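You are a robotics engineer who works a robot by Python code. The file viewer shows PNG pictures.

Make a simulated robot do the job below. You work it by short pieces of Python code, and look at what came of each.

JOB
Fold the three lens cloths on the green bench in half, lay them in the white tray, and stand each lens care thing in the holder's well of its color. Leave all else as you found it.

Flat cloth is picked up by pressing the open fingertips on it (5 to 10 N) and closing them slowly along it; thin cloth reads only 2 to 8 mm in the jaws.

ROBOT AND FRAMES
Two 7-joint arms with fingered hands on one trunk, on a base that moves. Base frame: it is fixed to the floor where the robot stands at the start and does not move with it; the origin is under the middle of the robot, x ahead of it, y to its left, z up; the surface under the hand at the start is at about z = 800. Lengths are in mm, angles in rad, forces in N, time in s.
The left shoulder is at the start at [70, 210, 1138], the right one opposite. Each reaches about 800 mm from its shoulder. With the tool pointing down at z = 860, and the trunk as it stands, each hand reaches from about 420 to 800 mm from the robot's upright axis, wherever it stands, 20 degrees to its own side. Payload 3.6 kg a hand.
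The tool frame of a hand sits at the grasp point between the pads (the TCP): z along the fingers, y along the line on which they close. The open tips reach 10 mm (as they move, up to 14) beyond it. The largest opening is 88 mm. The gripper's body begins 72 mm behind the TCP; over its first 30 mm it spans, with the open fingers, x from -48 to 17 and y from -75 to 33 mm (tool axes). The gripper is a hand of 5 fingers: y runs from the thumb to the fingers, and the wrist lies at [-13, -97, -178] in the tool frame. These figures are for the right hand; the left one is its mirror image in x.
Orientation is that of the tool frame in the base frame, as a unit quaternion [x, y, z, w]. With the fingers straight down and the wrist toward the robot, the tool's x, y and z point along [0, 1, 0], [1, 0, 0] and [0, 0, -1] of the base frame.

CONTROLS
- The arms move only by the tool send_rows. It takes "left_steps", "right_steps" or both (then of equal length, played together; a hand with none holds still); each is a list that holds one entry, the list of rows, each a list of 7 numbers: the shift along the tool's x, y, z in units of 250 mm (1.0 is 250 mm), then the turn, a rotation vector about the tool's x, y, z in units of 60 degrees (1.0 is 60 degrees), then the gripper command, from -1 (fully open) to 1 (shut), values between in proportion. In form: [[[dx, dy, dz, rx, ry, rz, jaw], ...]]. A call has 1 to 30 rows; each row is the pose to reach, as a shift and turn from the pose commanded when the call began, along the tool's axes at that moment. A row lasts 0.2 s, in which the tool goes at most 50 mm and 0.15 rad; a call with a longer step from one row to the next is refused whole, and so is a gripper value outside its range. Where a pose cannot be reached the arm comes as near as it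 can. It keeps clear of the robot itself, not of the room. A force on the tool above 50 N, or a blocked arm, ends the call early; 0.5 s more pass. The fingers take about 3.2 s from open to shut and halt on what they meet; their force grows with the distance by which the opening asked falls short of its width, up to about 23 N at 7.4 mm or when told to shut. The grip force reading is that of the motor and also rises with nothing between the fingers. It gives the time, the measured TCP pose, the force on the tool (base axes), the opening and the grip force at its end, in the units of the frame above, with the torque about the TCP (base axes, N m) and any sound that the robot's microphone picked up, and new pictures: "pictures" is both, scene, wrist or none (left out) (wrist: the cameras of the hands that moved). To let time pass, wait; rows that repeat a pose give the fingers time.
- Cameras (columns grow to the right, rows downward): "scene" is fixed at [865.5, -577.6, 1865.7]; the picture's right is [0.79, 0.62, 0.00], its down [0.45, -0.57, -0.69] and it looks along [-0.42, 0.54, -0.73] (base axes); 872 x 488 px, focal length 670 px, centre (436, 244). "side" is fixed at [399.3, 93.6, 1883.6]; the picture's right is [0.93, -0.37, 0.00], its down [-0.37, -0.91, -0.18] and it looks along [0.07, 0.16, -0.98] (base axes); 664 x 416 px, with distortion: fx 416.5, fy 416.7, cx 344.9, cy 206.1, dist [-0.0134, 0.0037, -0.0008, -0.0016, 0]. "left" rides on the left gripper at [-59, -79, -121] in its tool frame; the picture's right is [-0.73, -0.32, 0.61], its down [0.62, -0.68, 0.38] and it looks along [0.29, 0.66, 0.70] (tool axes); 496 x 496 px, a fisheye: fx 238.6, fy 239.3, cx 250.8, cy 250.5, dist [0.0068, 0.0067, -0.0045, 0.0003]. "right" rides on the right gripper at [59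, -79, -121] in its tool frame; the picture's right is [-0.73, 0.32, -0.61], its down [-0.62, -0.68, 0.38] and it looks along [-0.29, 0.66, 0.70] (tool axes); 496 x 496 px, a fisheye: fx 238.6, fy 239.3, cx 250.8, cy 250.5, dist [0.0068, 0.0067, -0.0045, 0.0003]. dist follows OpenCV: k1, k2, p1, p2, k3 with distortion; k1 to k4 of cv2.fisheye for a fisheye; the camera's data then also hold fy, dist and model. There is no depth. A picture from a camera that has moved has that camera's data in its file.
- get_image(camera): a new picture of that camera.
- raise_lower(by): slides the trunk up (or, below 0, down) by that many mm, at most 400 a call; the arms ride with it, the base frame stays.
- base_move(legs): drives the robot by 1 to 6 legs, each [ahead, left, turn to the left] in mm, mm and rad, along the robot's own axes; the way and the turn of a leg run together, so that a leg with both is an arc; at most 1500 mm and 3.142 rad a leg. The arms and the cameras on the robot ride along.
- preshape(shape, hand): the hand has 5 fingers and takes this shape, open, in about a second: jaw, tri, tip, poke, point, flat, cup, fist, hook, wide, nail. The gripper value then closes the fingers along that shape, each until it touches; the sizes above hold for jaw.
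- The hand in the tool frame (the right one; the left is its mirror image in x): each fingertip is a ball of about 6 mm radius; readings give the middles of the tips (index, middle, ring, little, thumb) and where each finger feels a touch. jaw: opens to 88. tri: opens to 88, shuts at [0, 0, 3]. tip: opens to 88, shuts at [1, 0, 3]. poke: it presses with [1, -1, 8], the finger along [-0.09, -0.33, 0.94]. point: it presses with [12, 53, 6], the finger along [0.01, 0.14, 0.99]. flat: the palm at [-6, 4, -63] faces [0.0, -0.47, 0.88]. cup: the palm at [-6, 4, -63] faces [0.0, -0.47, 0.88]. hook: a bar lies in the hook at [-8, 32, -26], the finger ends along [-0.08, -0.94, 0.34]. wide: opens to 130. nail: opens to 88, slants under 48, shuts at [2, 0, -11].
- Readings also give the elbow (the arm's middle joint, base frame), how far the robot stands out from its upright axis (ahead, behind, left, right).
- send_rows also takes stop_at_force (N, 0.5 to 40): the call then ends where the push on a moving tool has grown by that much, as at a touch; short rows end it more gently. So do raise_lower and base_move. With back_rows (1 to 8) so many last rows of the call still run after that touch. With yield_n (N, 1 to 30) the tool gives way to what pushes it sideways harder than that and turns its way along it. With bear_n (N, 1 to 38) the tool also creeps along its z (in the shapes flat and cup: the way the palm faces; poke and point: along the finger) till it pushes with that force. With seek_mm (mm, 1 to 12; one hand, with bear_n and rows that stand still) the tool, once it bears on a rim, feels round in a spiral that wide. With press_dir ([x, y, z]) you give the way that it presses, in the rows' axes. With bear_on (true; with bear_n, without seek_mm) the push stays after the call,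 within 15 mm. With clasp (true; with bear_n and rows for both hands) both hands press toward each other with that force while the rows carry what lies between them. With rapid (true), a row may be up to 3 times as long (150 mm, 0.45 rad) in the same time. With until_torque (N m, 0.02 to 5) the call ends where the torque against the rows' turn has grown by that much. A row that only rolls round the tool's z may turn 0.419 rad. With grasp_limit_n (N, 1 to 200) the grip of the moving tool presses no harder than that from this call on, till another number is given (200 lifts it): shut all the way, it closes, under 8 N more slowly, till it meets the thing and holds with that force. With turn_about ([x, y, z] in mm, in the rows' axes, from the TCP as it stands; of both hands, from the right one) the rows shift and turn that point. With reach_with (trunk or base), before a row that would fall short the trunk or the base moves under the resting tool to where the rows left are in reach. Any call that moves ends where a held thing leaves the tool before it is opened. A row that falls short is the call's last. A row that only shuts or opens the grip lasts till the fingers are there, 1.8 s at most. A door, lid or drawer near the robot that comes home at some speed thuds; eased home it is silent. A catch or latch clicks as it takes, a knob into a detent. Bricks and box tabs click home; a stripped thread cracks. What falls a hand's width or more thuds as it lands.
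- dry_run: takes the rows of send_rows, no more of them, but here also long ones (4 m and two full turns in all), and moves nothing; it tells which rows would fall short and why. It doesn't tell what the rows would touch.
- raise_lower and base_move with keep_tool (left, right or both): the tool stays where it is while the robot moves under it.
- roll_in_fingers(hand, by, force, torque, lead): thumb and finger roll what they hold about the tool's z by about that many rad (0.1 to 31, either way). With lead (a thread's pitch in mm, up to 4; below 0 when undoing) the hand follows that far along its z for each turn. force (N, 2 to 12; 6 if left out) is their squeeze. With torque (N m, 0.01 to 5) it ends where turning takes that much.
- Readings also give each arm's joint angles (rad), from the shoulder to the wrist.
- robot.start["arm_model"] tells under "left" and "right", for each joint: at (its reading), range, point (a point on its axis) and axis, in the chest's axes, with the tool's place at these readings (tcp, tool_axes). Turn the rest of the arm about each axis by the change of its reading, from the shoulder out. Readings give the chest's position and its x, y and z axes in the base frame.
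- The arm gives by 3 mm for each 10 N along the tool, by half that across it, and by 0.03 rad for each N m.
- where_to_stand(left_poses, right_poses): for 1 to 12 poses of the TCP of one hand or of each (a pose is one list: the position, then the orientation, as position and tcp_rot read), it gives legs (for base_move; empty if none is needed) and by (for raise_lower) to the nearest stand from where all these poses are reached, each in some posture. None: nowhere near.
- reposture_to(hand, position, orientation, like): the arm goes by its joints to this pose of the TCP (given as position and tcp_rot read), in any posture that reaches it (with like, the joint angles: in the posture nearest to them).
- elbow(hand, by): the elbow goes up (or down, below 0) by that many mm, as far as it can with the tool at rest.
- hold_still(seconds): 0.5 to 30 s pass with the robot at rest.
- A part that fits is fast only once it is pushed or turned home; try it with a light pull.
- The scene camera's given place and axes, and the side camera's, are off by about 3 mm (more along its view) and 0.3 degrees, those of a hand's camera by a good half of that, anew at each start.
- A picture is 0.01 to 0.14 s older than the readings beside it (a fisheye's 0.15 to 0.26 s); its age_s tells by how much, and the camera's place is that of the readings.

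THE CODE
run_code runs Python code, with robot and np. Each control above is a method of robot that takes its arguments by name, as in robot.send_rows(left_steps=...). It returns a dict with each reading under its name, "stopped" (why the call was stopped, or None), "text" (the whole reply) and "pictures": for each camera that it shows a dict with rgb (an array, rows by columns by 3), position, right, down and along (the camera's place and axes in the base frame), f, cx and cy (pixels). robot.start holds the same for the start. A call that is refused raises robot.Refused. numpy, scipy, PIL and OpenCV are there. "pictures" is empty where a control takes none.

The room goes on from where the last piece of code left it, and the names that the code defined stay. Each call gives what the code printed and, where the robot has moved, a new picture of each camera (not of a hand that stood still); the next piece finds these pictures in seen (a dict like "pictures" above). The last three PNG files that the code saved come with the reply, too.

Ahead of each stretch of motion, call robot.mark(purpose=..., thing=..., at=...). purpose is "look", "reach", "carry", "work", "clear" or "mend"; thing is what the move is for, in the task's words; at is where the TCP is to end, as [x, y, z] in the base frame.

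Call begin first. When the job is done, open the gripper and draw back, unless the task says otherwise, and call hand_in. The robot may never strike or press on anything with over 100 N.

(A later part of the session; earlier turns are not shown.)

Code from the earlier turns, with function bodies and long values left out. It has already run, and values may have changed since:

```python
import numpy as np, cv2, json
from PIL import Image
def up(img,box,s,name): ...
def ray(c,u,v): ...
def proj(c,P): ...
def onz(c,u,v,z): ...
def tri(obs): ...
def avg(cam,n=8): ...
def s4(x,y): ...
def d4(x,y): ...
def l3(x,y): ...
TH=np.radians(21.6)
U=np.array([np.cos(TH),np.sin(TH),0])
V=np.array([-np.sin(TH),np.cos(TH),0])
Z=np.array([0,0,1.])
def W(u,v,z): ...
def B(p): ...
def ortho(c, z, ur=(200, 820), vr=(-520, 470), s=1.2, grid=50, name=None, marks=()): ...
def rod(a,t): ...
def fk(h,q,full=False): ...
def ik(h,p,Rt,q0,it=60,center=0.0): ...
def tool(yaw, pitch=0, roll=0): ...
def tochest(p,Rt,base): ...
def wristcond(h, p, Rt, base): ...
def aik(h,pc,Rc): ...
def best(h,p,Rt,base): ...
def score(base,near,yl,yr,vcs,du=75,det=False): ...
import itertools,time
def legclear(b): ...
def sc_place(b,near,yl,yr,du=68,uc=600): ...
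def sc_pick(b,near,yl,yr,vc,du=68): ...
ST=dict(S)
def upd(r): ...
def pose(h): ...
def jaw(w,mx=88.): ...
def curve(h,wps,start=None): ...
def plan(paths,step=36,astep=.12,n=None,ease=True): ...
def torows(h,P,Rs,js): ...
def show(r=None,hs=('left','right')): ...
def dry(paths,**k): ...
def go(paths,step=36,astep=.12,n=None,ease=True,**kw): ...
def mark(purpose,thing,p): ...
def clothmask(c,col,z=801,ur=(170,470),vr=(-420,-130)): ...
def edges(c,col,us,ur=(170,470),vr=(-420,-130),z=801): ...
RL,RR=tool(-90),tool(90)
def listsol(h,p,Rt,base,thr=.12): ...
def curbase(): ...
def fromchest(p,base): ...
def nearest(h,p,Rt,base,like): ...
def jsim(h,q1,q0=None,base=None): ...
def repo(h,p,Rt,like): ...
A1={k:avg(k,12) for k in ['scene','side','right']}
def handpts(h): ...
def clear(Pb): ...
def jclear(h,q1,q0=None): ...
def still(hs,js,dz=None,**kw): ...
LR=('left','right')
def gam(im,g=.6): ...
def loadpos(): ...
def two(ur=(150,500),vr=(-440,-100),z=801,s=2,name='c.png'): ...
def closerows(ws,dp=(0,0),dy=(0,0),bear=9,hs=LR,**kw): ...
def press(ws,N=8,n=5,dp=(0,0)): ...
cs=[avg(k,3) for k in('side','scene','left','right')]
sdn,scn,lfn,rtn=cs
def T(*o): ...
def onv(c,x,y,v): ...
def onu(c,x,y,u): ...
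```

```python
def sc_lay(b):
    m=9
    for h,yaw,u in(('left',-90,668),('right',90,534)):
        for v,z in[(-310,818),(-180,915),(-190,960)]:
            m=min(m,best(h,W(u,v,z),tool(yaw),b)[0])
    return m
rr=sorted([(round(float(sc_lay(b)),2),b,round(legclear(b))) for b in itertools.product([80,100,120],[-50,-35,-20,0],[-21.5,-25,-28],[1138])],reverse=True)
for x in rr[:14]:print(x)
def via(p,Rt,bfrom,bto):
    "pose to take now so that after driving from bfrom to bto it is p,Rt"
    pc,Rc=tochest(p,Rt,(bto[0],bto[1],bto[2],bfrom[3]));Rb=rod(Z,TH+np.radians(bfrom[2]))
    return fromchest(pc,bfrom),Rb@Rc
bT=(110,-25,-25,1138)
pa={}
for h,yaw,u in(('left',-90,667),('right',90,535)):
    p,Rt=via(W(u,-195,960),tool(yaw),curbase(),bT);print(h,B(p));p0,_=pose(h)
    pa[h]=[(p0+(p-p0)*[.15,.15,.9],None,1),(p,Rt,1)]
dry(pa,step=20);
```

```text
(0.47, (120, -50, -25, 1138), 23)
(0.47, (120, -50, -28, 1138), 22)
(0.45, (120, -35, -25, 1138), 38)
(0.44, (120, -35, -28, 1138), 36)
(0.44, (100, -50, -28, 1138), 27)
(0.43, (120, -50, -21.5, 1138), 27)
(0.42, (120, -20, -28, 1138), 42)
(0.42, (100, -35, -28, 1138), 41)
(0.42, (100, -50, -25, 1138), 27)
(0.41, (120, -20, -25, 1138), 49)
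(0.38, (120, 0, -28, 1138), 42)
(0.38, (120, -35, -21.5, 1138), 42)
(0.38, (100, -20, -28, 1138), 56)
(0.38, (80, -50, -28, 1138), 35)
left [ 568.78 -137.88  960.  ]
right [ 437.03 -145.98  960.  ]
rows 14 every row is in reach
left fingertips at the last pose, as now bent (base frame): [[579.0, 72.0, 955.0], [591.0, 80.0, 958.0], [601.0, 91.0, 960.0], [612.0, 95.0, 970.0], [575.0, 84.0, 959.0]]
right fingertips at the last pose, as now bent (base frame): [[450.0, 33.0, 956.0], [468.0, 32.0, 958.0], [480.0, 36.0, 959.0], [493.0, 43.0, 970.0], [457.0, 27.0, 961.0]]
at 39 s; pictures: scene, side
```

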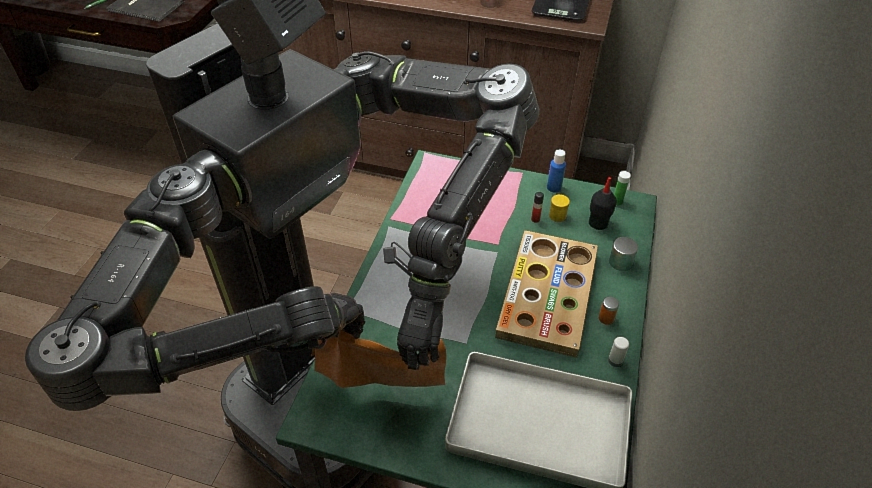

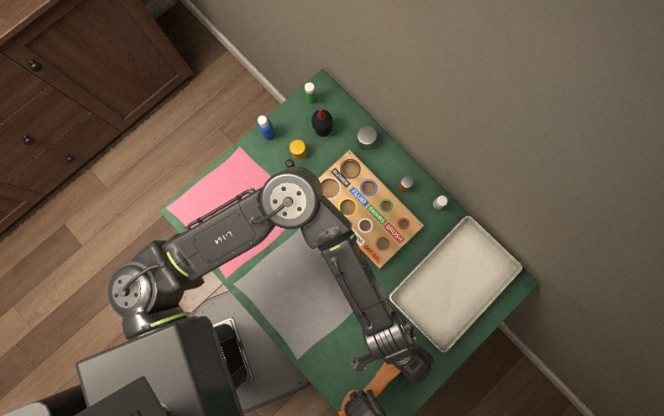

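```python
def drive(bto,**kw):
    x,y,hd=ST['robot x, y, heading'];t=TH+np.radians(bto[2])-hd
    d=rod(Z,-hd-t/2)@(W(bto[0],bto[1],0)-np.array([x,y,0]))
    if abs(t)>1e-4:d*=(t/2)/np.sin(t/2)
    return upd(robot.base_move(legs=[[float(d[0]),float(d[1]),float(t)]],**kw))
mark('carry','orange lens cloth',W(601,-195,960))
r=go(pa,step=22);show()
if not r['stopped']:
    r=drive(bT);show();print(r['text'][-400:])
```

```text
t 42.4 stopped None base [ 1.28 -0.83] -21.5 chest z 1138.1
left [ 569.22 -137.61  960.2 ] yaw -86.3 z [0.001, 0.004, -1.0] F [-0.65  0.26  0.3 ] w 0.7 g 22.8 q [ 1.72  0.64 -1.78  1.5   1.92 -0.84 -0.39] el [ 444.  222. 1170.]
right [ 437.24 -146.33  959.8 ] yaw 93.5 z [0.002, 0.002, -1.0] F [ 1.41 -0.24 -0.4 ] w 0.0 g 22.8 q [ 1.58  0.43 -1.59  1.57  2.1  -1.16 -0.98] el [ 221. -422. 1142.]
t 44.5 stopped None base [104.54 -25.26] -25.2 chest z 1138.1
left [ 665.59 -194.37  960.1 ] yaw -89.7 z [0.001, 0.004, -1.0] F [-0.72  0.07  0.  ] w 0.7 g 23.1 q [ 1.72  0.64 -1.78  1.5   1.92 -0.84 -0.38] el [ 563.  173. 1170.]
right [ 533.47 -194.76  960.  ] yaw 90.1 z [0.004, 0.001, -1.0] F [ 1.8  -0.61 -1.1 ] w 0.0 g 23.3 q [ 1.58  0.43 -1.59  1.57  2.1  -1.16 -0.98] el [ 302. -458. 1142.]
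1, 2.0, -10.4], [1.7, 3.3, -0.5]]
right_joint angles: [1.585, 0.428, -1.587, 1.573, 2.103, -1.157, -0.981]
right_elbow: [449.0, -315.0, 1142.0]
trunk travel left (down, up): [-674.0, 266.0]
robot x, y, heading: [106.5, 15.0, -0.062]
stands out: [640.0, 270.0, 440.0, 370.0]
chest position: [110.9, 17.8, 1138.1]
chest axes: [[0.9982, -0.0595, -0.003], [0.0595, 0.9982, -0.0003], [0.003, 0.0002, 1.0]]
at 44 s; pictures: scene, right, left, side
```

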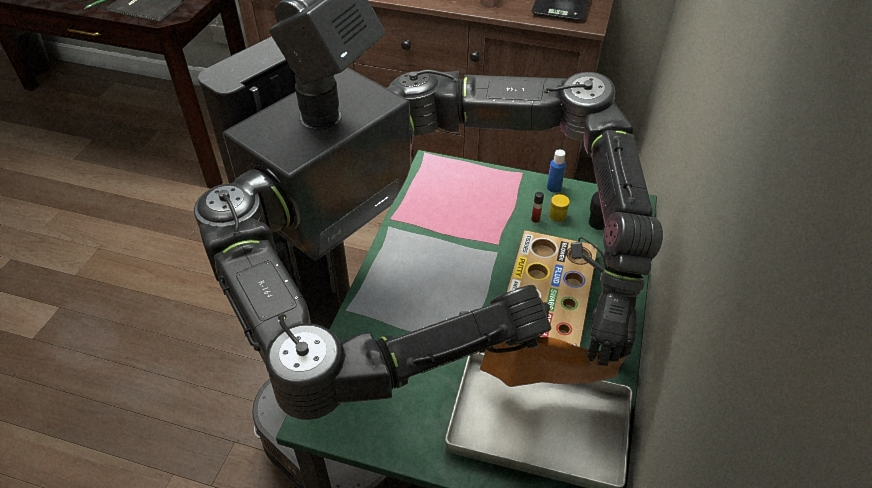

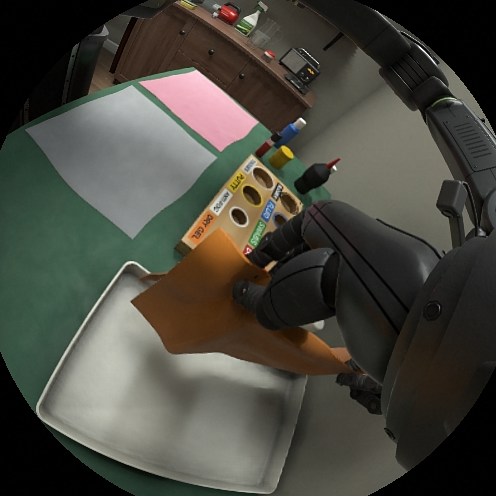

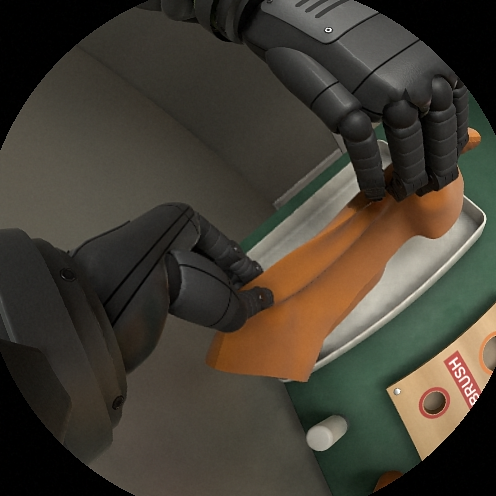

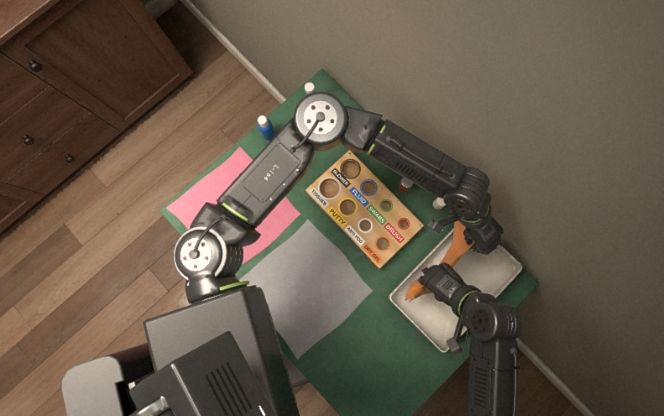

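```python
UL,UR=667.,534.
def both(wps,uL=None,uR=None,j=1,tilt=0):
    out={'left':[],'right':[]}
    for w in wps:
        v,z=w[:2];t=w[2] if len(w)>2 else tilt;jj=w[3] if len(w)>3 else j
        Rx=rod(U,np.radians(t))   # t>0: hands lean toward -v, tips point toward +v
        out['left'].append((W(uL or UL,v+1,z),Rx@tool(-90),jj));out['right'].append((W(uR or UR,v-1,z),Rx@tool(90),jj))
    return out
def look4(z=805,name='c.png',ur=(440,780),vr=(-380,-120)):
    cs=[avg(k,3) for k in('side','scene','left','right')];o=[ortho(c,z,ur=ur,vr=vr,s=1.7) for c in cs]
    Image.fromarray(np.hstack([o[0],o[2],o[3]])).save(name);return cs
mark('carry','orange lens cloth',W(601,-290,820))
r=go(both([(-183,935),(-185,916),(-205,907),(-228,898)]),step=10);show()
cs=look4();up(gam(cs[3]['rgb']),(60,200,400,440),3.5,'a.png');up(gam(cs[2]['rgb']),(180,110,496,440),3,'b.png')
```

```text
t 47.3 stopped None base [104.54 -25.26] -25.2 chest z 1137.6
left [ 667.3  -227.53  897.7 ] yaw -90.2 z [-0.002, 0.002, -1.0] F [-1.52 -0.04 -0.1 ] w 0.7 g 23.3 q [ 1.6   0.52 -1.81  1.37  1.9  -0.75 -0.43] el [ 566.  135. 1139.]
right [ 534.07 -229.63  897.5 ] yaw 90.1 z [-0.002, 0.002, -1.0] F [ 2.36  0.25 -0.5 ] w 0.0 g 23.2 q [ 1.48  0.48 -1.62  1.52  2.06 -1.13 -1.12] el [ 290. -468. 1109.]
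at 48 s; pictures: scene, right, left, side, c.png, a.png, b.png
```

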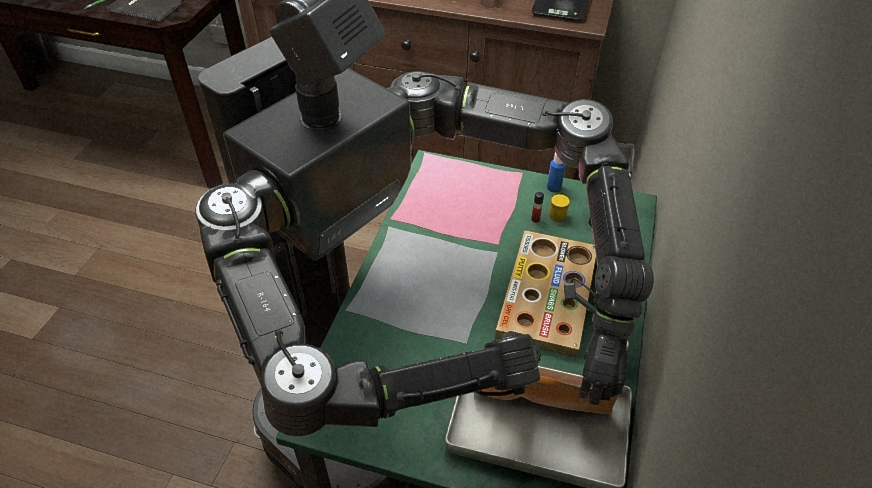

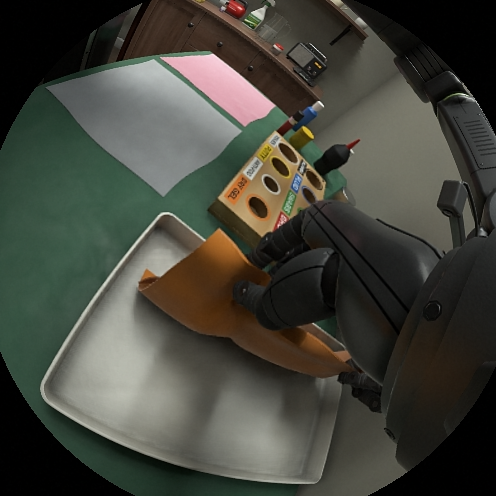

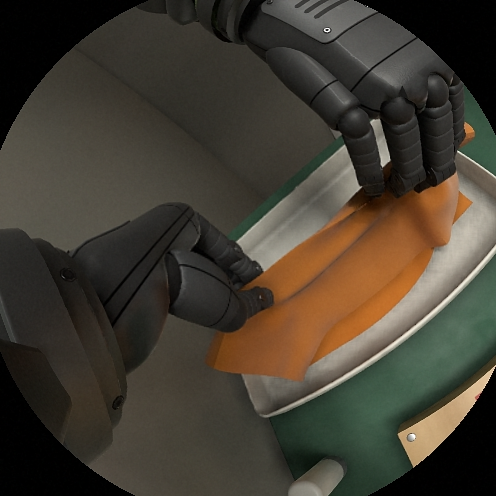

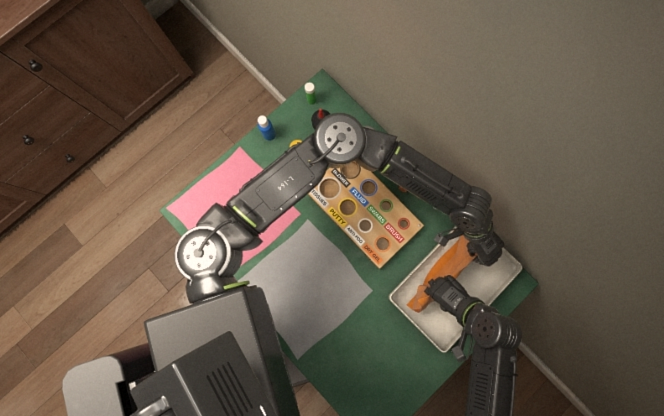

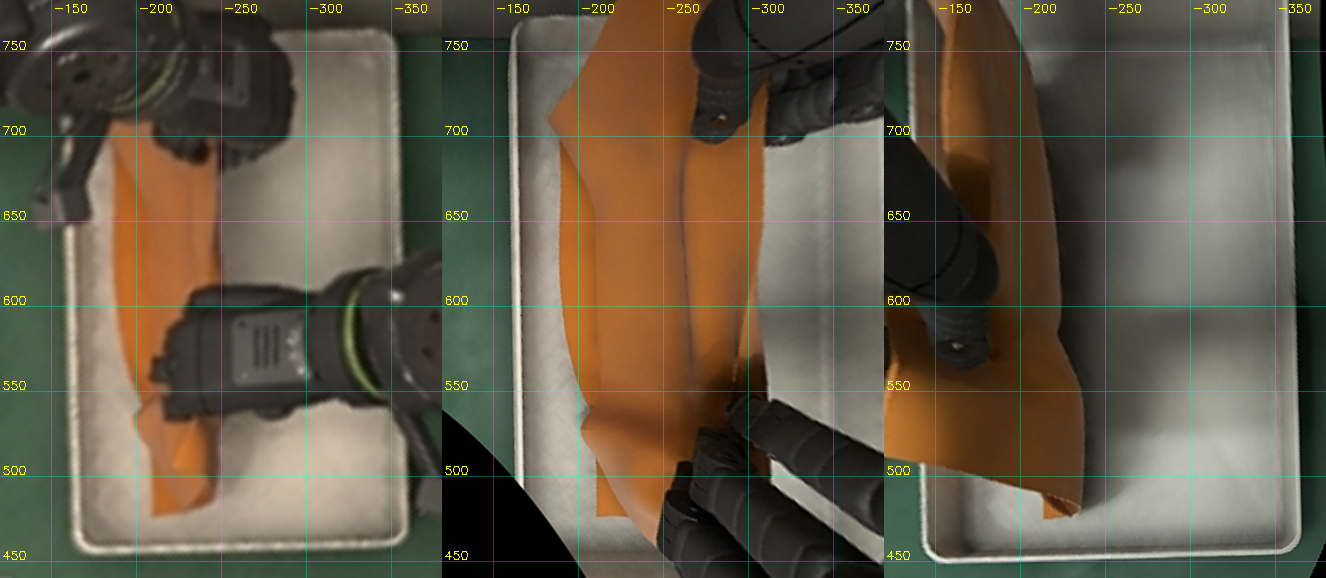

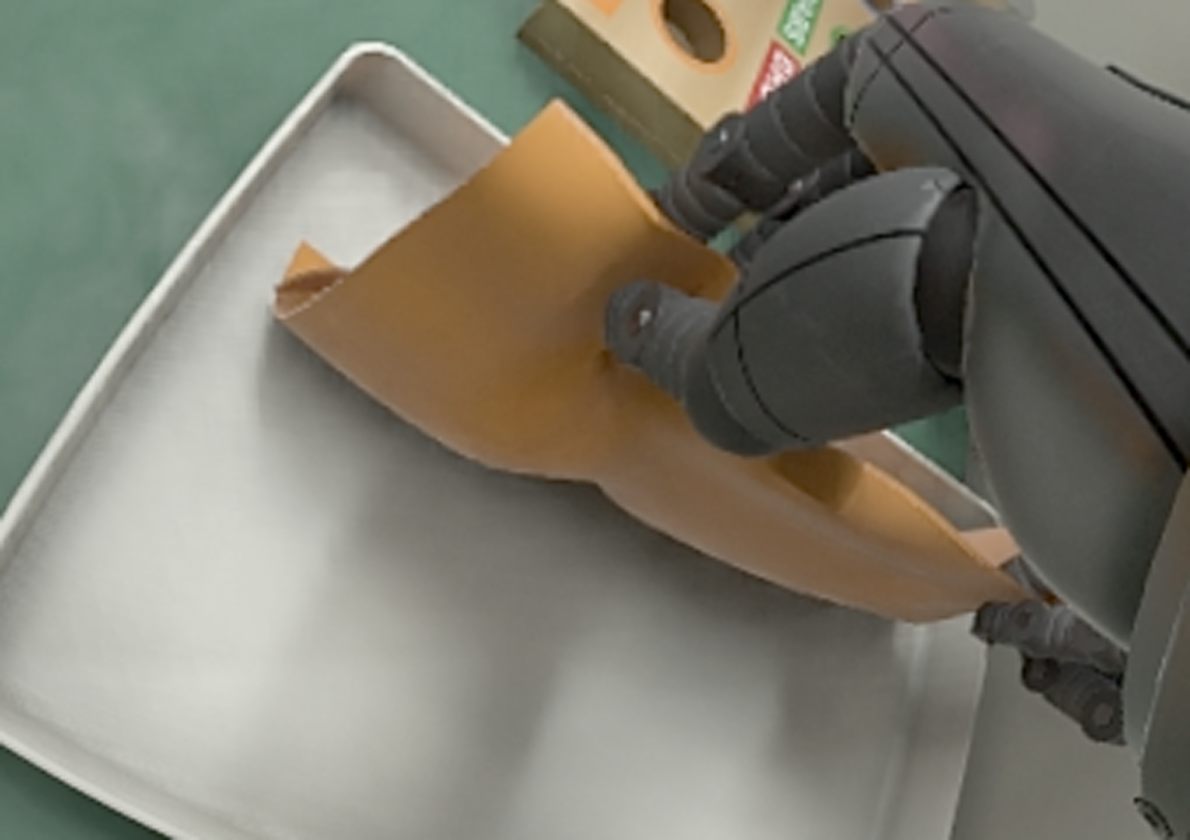

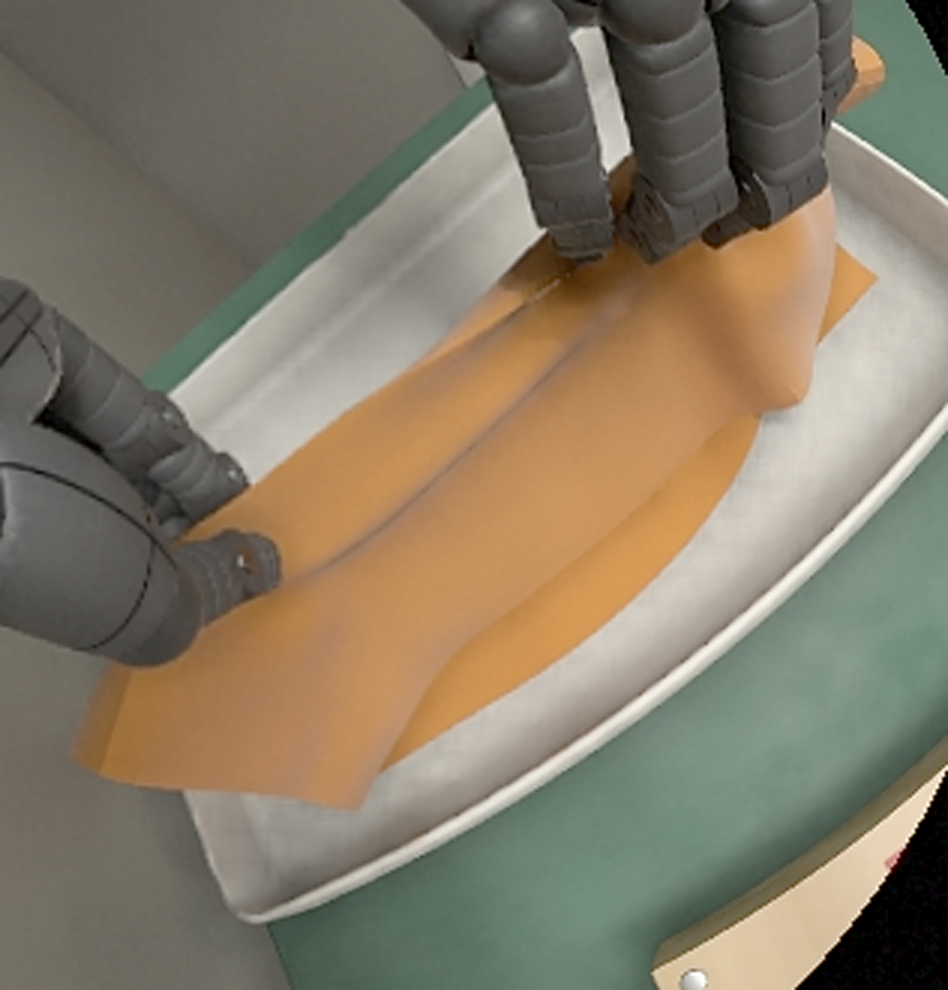

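```python
r=go(both([(-218,903),(-208,900),(-211,891),(-230,877),(-250,858)]),step=9);show()
cs=look4();up(gam(cs[3]['rgb']),(60,200,400,440),3.5,'a.png');up(gam(cs[2]['rgb']),(180,110,496,440),3,'b.png')
```

```text
t 50.6 stopped None base [104.54 -25.26] -25.2 chest z 1138.5
left [ 667.4  -249.29  858.  ] yaw -89.7 z [-0.001, -0.006, -1.0] F [-1.86 -0.34 -0.1 ] w 0.7 g 23.3 q [ 1.5   0.44 -1.8   1.26  1.86 -0.7  -0.45] el [ 564.  110. 1112.]
right [ 534.39 -250.84  858.3 ] yaw 90.1 z [-0.002, 0.002, -1.0] F [2.12 0.45 0.1 ] w 0.0 g 23.4 q [ 1.41  0.49 -1.65  1.46  2.05 -1.11 -1.22] el [ 284. -470. 1090.]
at 51 s; pictures: scene, right, left, side, c.png, a.png, b.png
```

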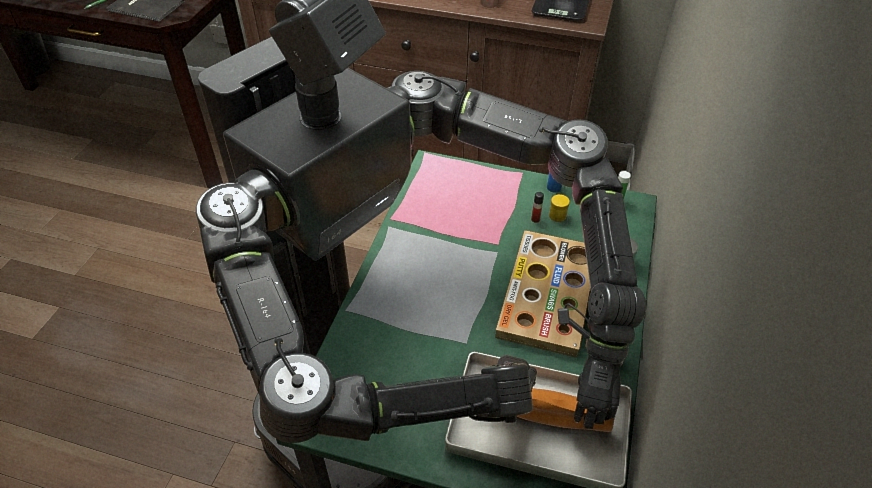

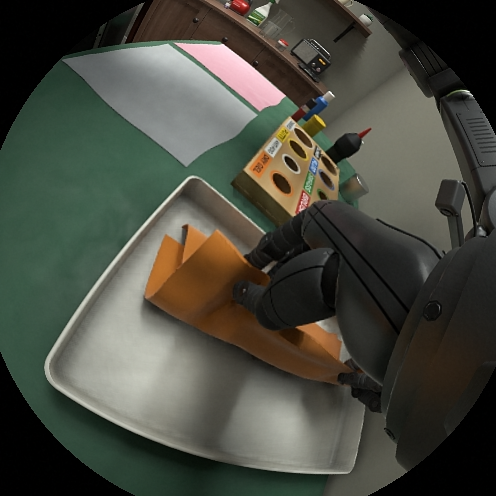

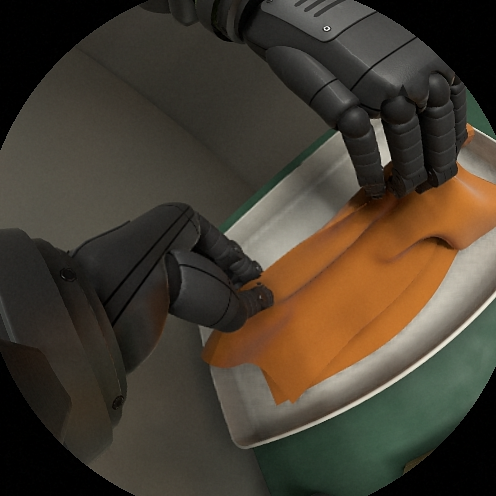

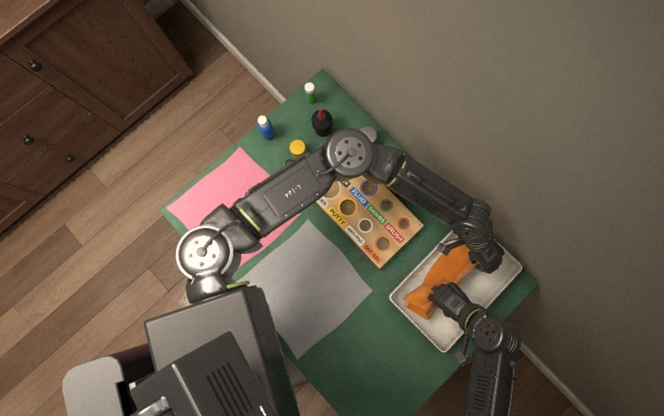

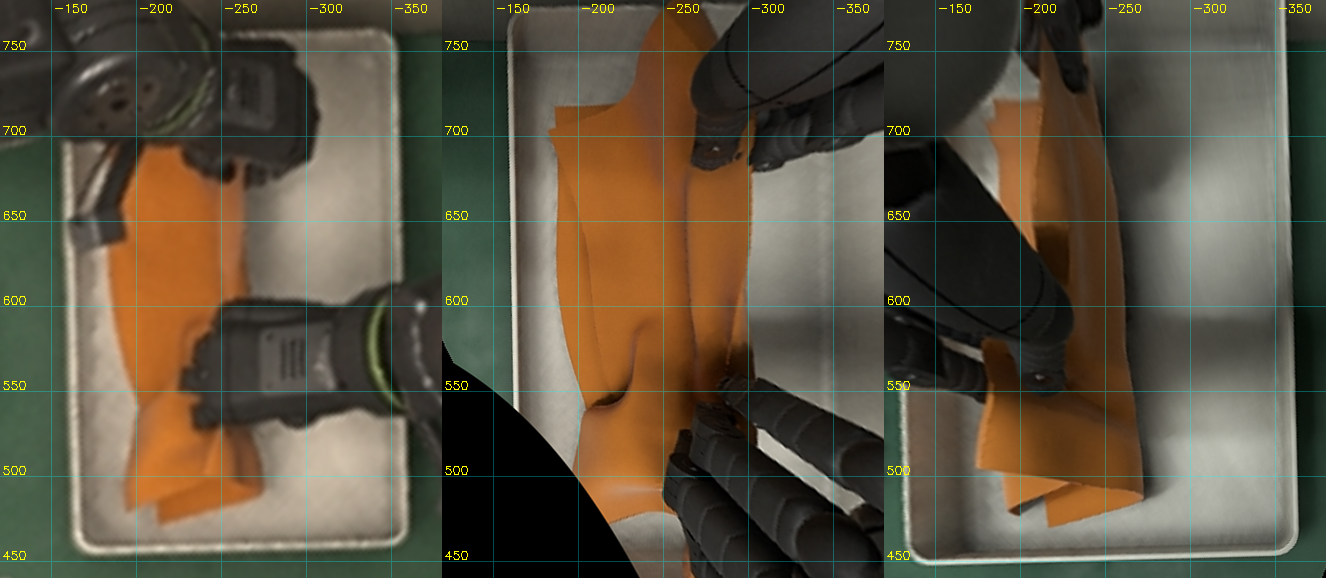

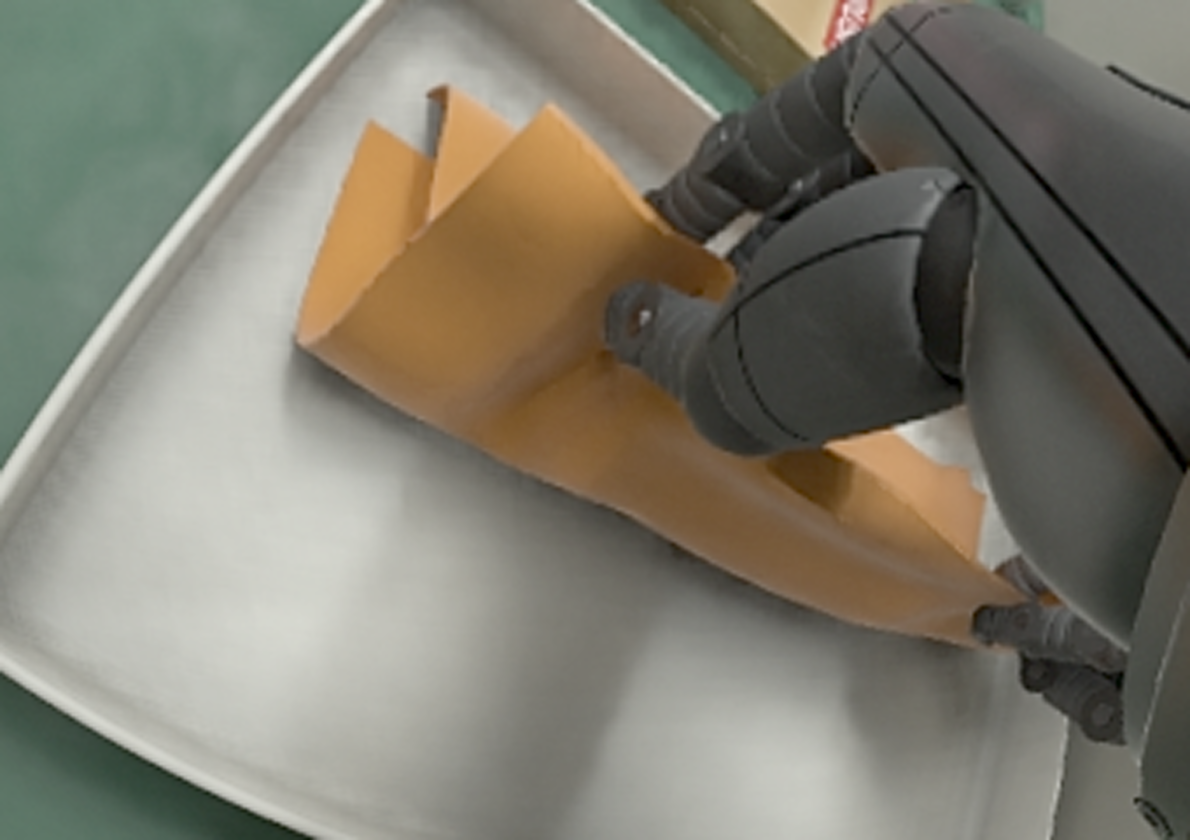

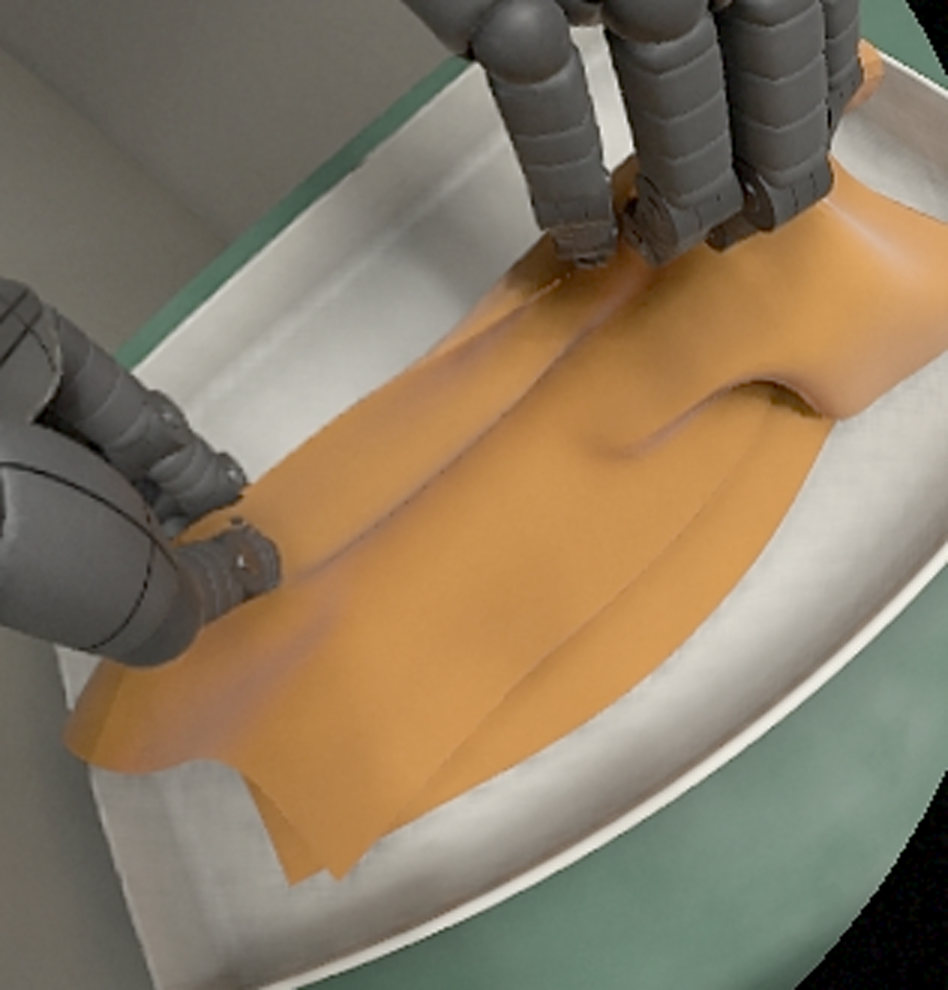

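```python
def leanR(h,t): return rod(U,np.radians(t))@tool(-90 if h=='left' else 90)
pa={'left':[(W(667,-268,842),leanR('left',8),1),(W(667,-281,825),leanR('left',15),1)],
    'right':[(W(533,-275,842),leanR('right',8),1),(W(533,-292,825),leanR('right',15),1)]}
print(B(leanR('right',15)[:,2]))
d=dry(pa,step=8,astep=.05)
if 'short' not in d['text']:
    r=go(pa,step=8,astep=.05,stop_at_force=10);show()
    cs=look4();up(gam(cs[3]['rgb']),(60,160,400,440),3.2,'a.png');up(gam(cs[2]['rgb']),(180,110,496,440),3,'b.png')
```

```text
[ 0.    0.26 -0.97]
rows 9 every row is in reach
left fingertips at the last pose, as now bent (base frame): [[721.0, -22.0, 818.0], [735.0, -16.0, 821.0], [745.0, -6.0, 825.0], [757.0, -5.0, 834.0], [719.0, -12.0, 825.0]]
right fingertips at the last pose, as now bent (base frame): [[593.0, -66.0, 824.0], [611.0, -68.0, 824.0], [624.0, -65.0, 825.0], [636.0, -62.0, 836.0], [600.0, -73.0, 827.0]]
t 53.5 stopped None base [104.54 -25.26] -25.2 chest z 1138.5
left [ 666.12 -282.13  825.2 ] yaw -89.9 z [0.004, 0.264, -0.965] F [-3.77 -0.01  0.9 ] w 0.3 g 23.2 q [ 1.47  0.11 -1.84  0.84  1.86 -0.95 -0.48] el [ 538.   14. 1101.]
right [ 533.01 -292.34  825.2 ] yaw 90.0 z [0.002, 0.256, -0.967] F [ 3.16 -0.17  0.2 ] w 0.0 g 23.1 q [ 1.21  0.54 -1.5   1.22  2.25 -1.24 -1.59] el [ 261. -474. 1043.]
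at 54 s; pictures: scene, right, left, side, c.png, a.png, b.png
```

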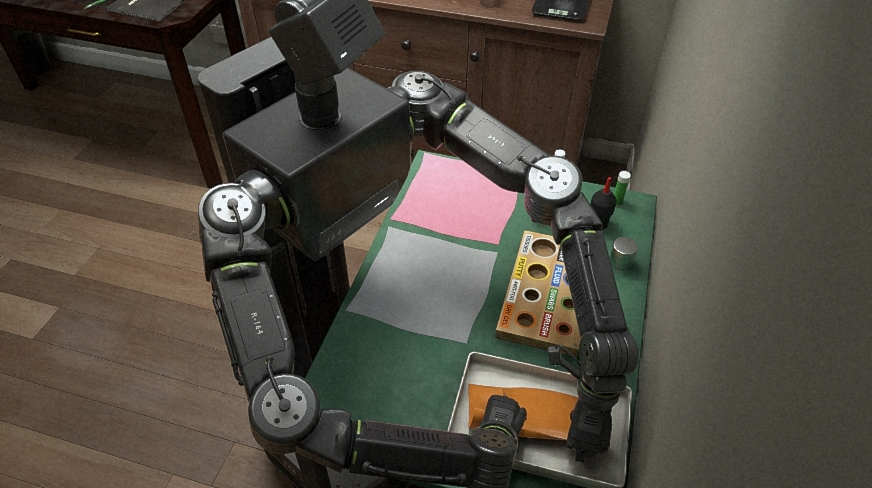

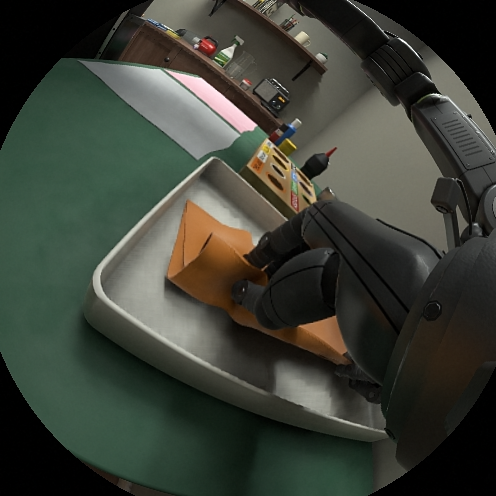

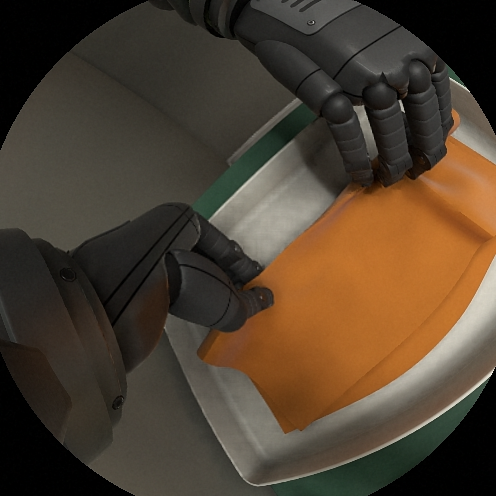

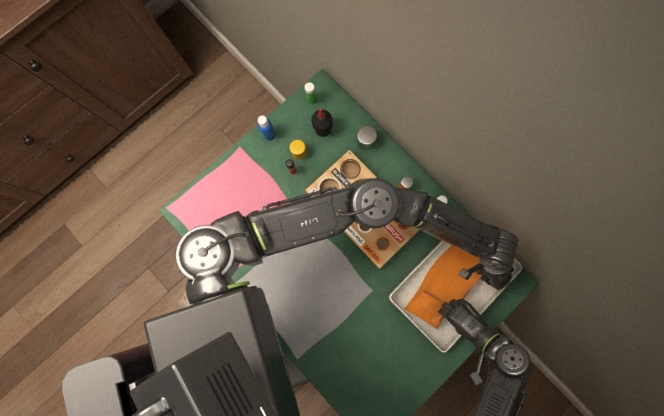

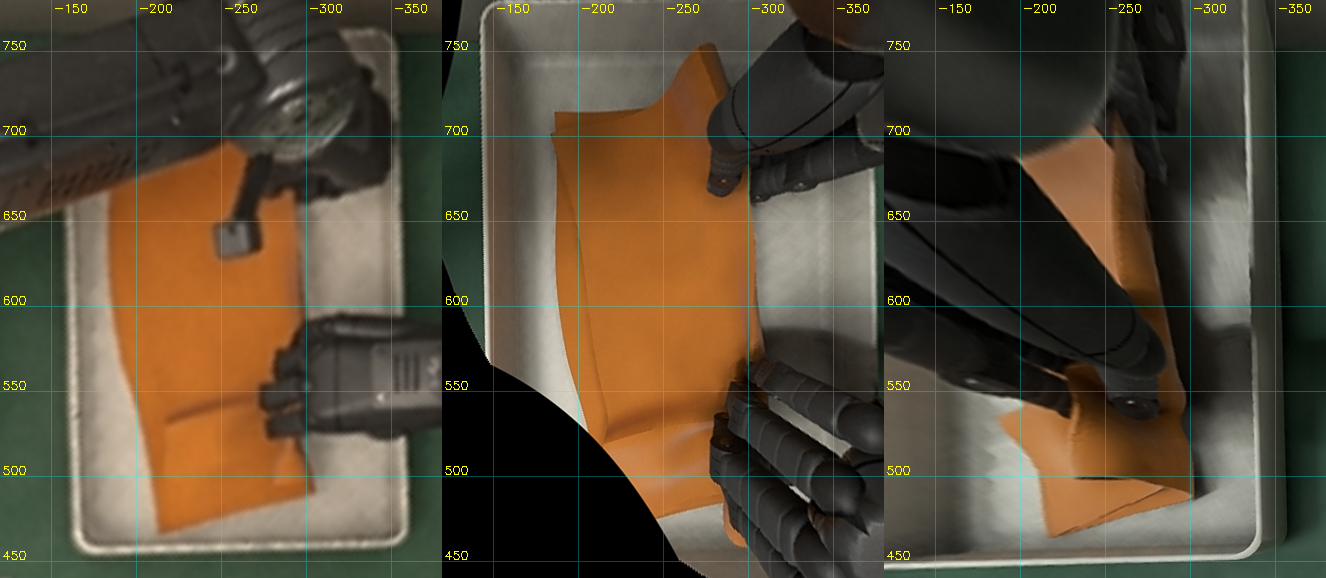

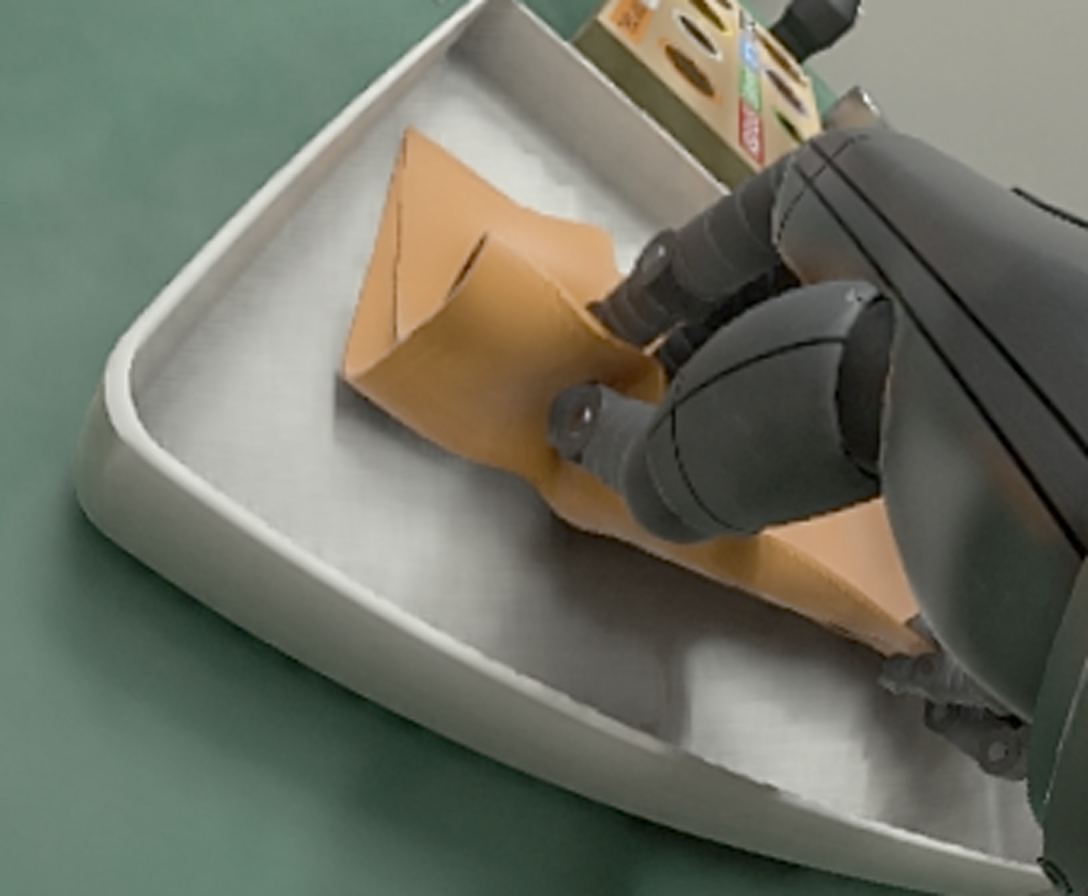

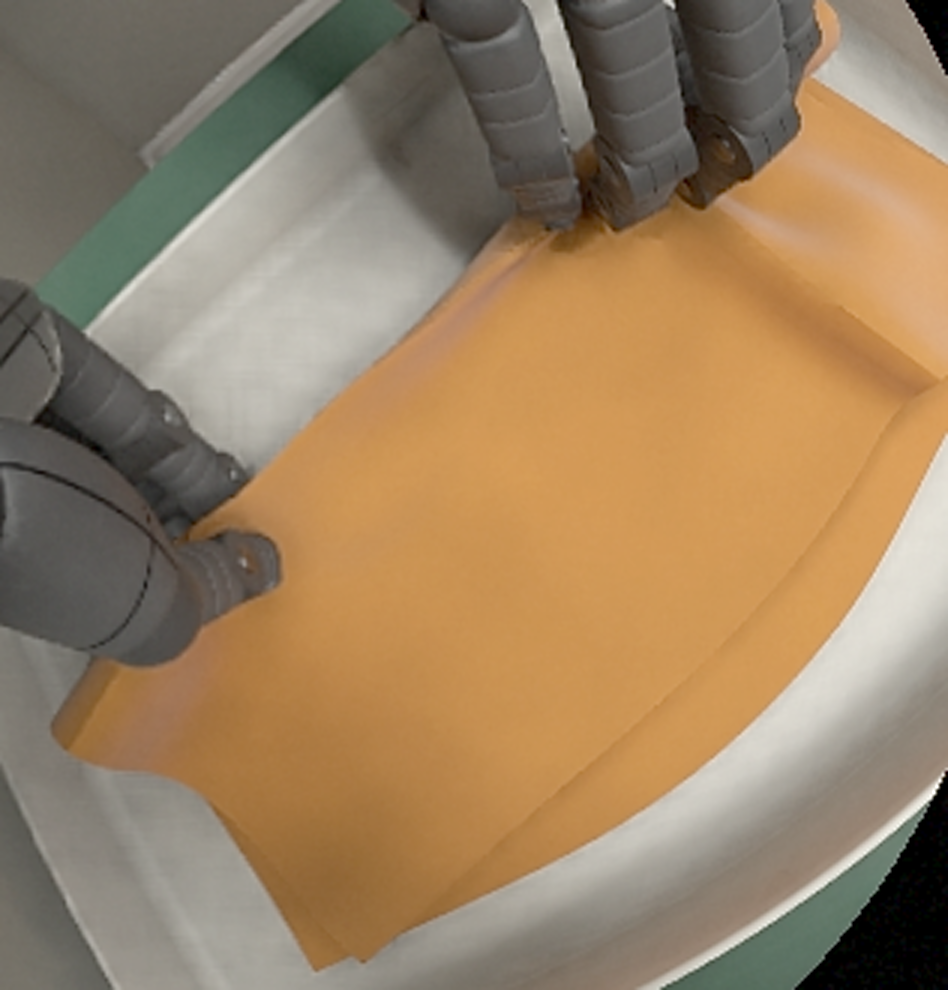

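```python
mark('clear','orange lens cloth',W(600,-300,834))
pa={'left':[(W(667,-286,827),None,jaw(18)),(W(667,-296,832),leanR('left',8),jaw(42))],
    'right':[(W(533,-296,827),None,jaw(18)),(W(533,-304,832),leanR('right',8),jaw(42))]}
r=go(pa,step=8,astep=.05,n=8,ease=False);show()
cs=look4();up(gam(cs[3]['rgb']),(60,160,400,440),3.2,'a.png');up(gam(cs[2]['rgb']),(180,110,496,440),3,'b.png')
```

```text
t 56.4 stopped None base [104.54 -25.26] -25.2 chest z 1137.7
left [ 667.96 -294.04  831.4 ] yaw -90.2 z [0.004, 0.137, -0.991] F [-0.09  0.04 -0.3 ] w 39.9 g 0.1 q [ 1.48  0.16 -1.84  0.91  1.92 -0.83 -0.52] el [ 545.   28. 1101.]
right [ 532.85 -303.36  831.8 ] yaw 90.0 z [0.0, 0.14, -0.99] F [-0.5  -0.45  0.2 ] w 40.3 g 0.0 q [ 1.29  0.56 -1.57  1.28  2.19 -1.21 -1.51] el [ 263. -480. 1062.]
at 56 s; pictures: scene, right, left, side, c.png, a.png, b.png
```

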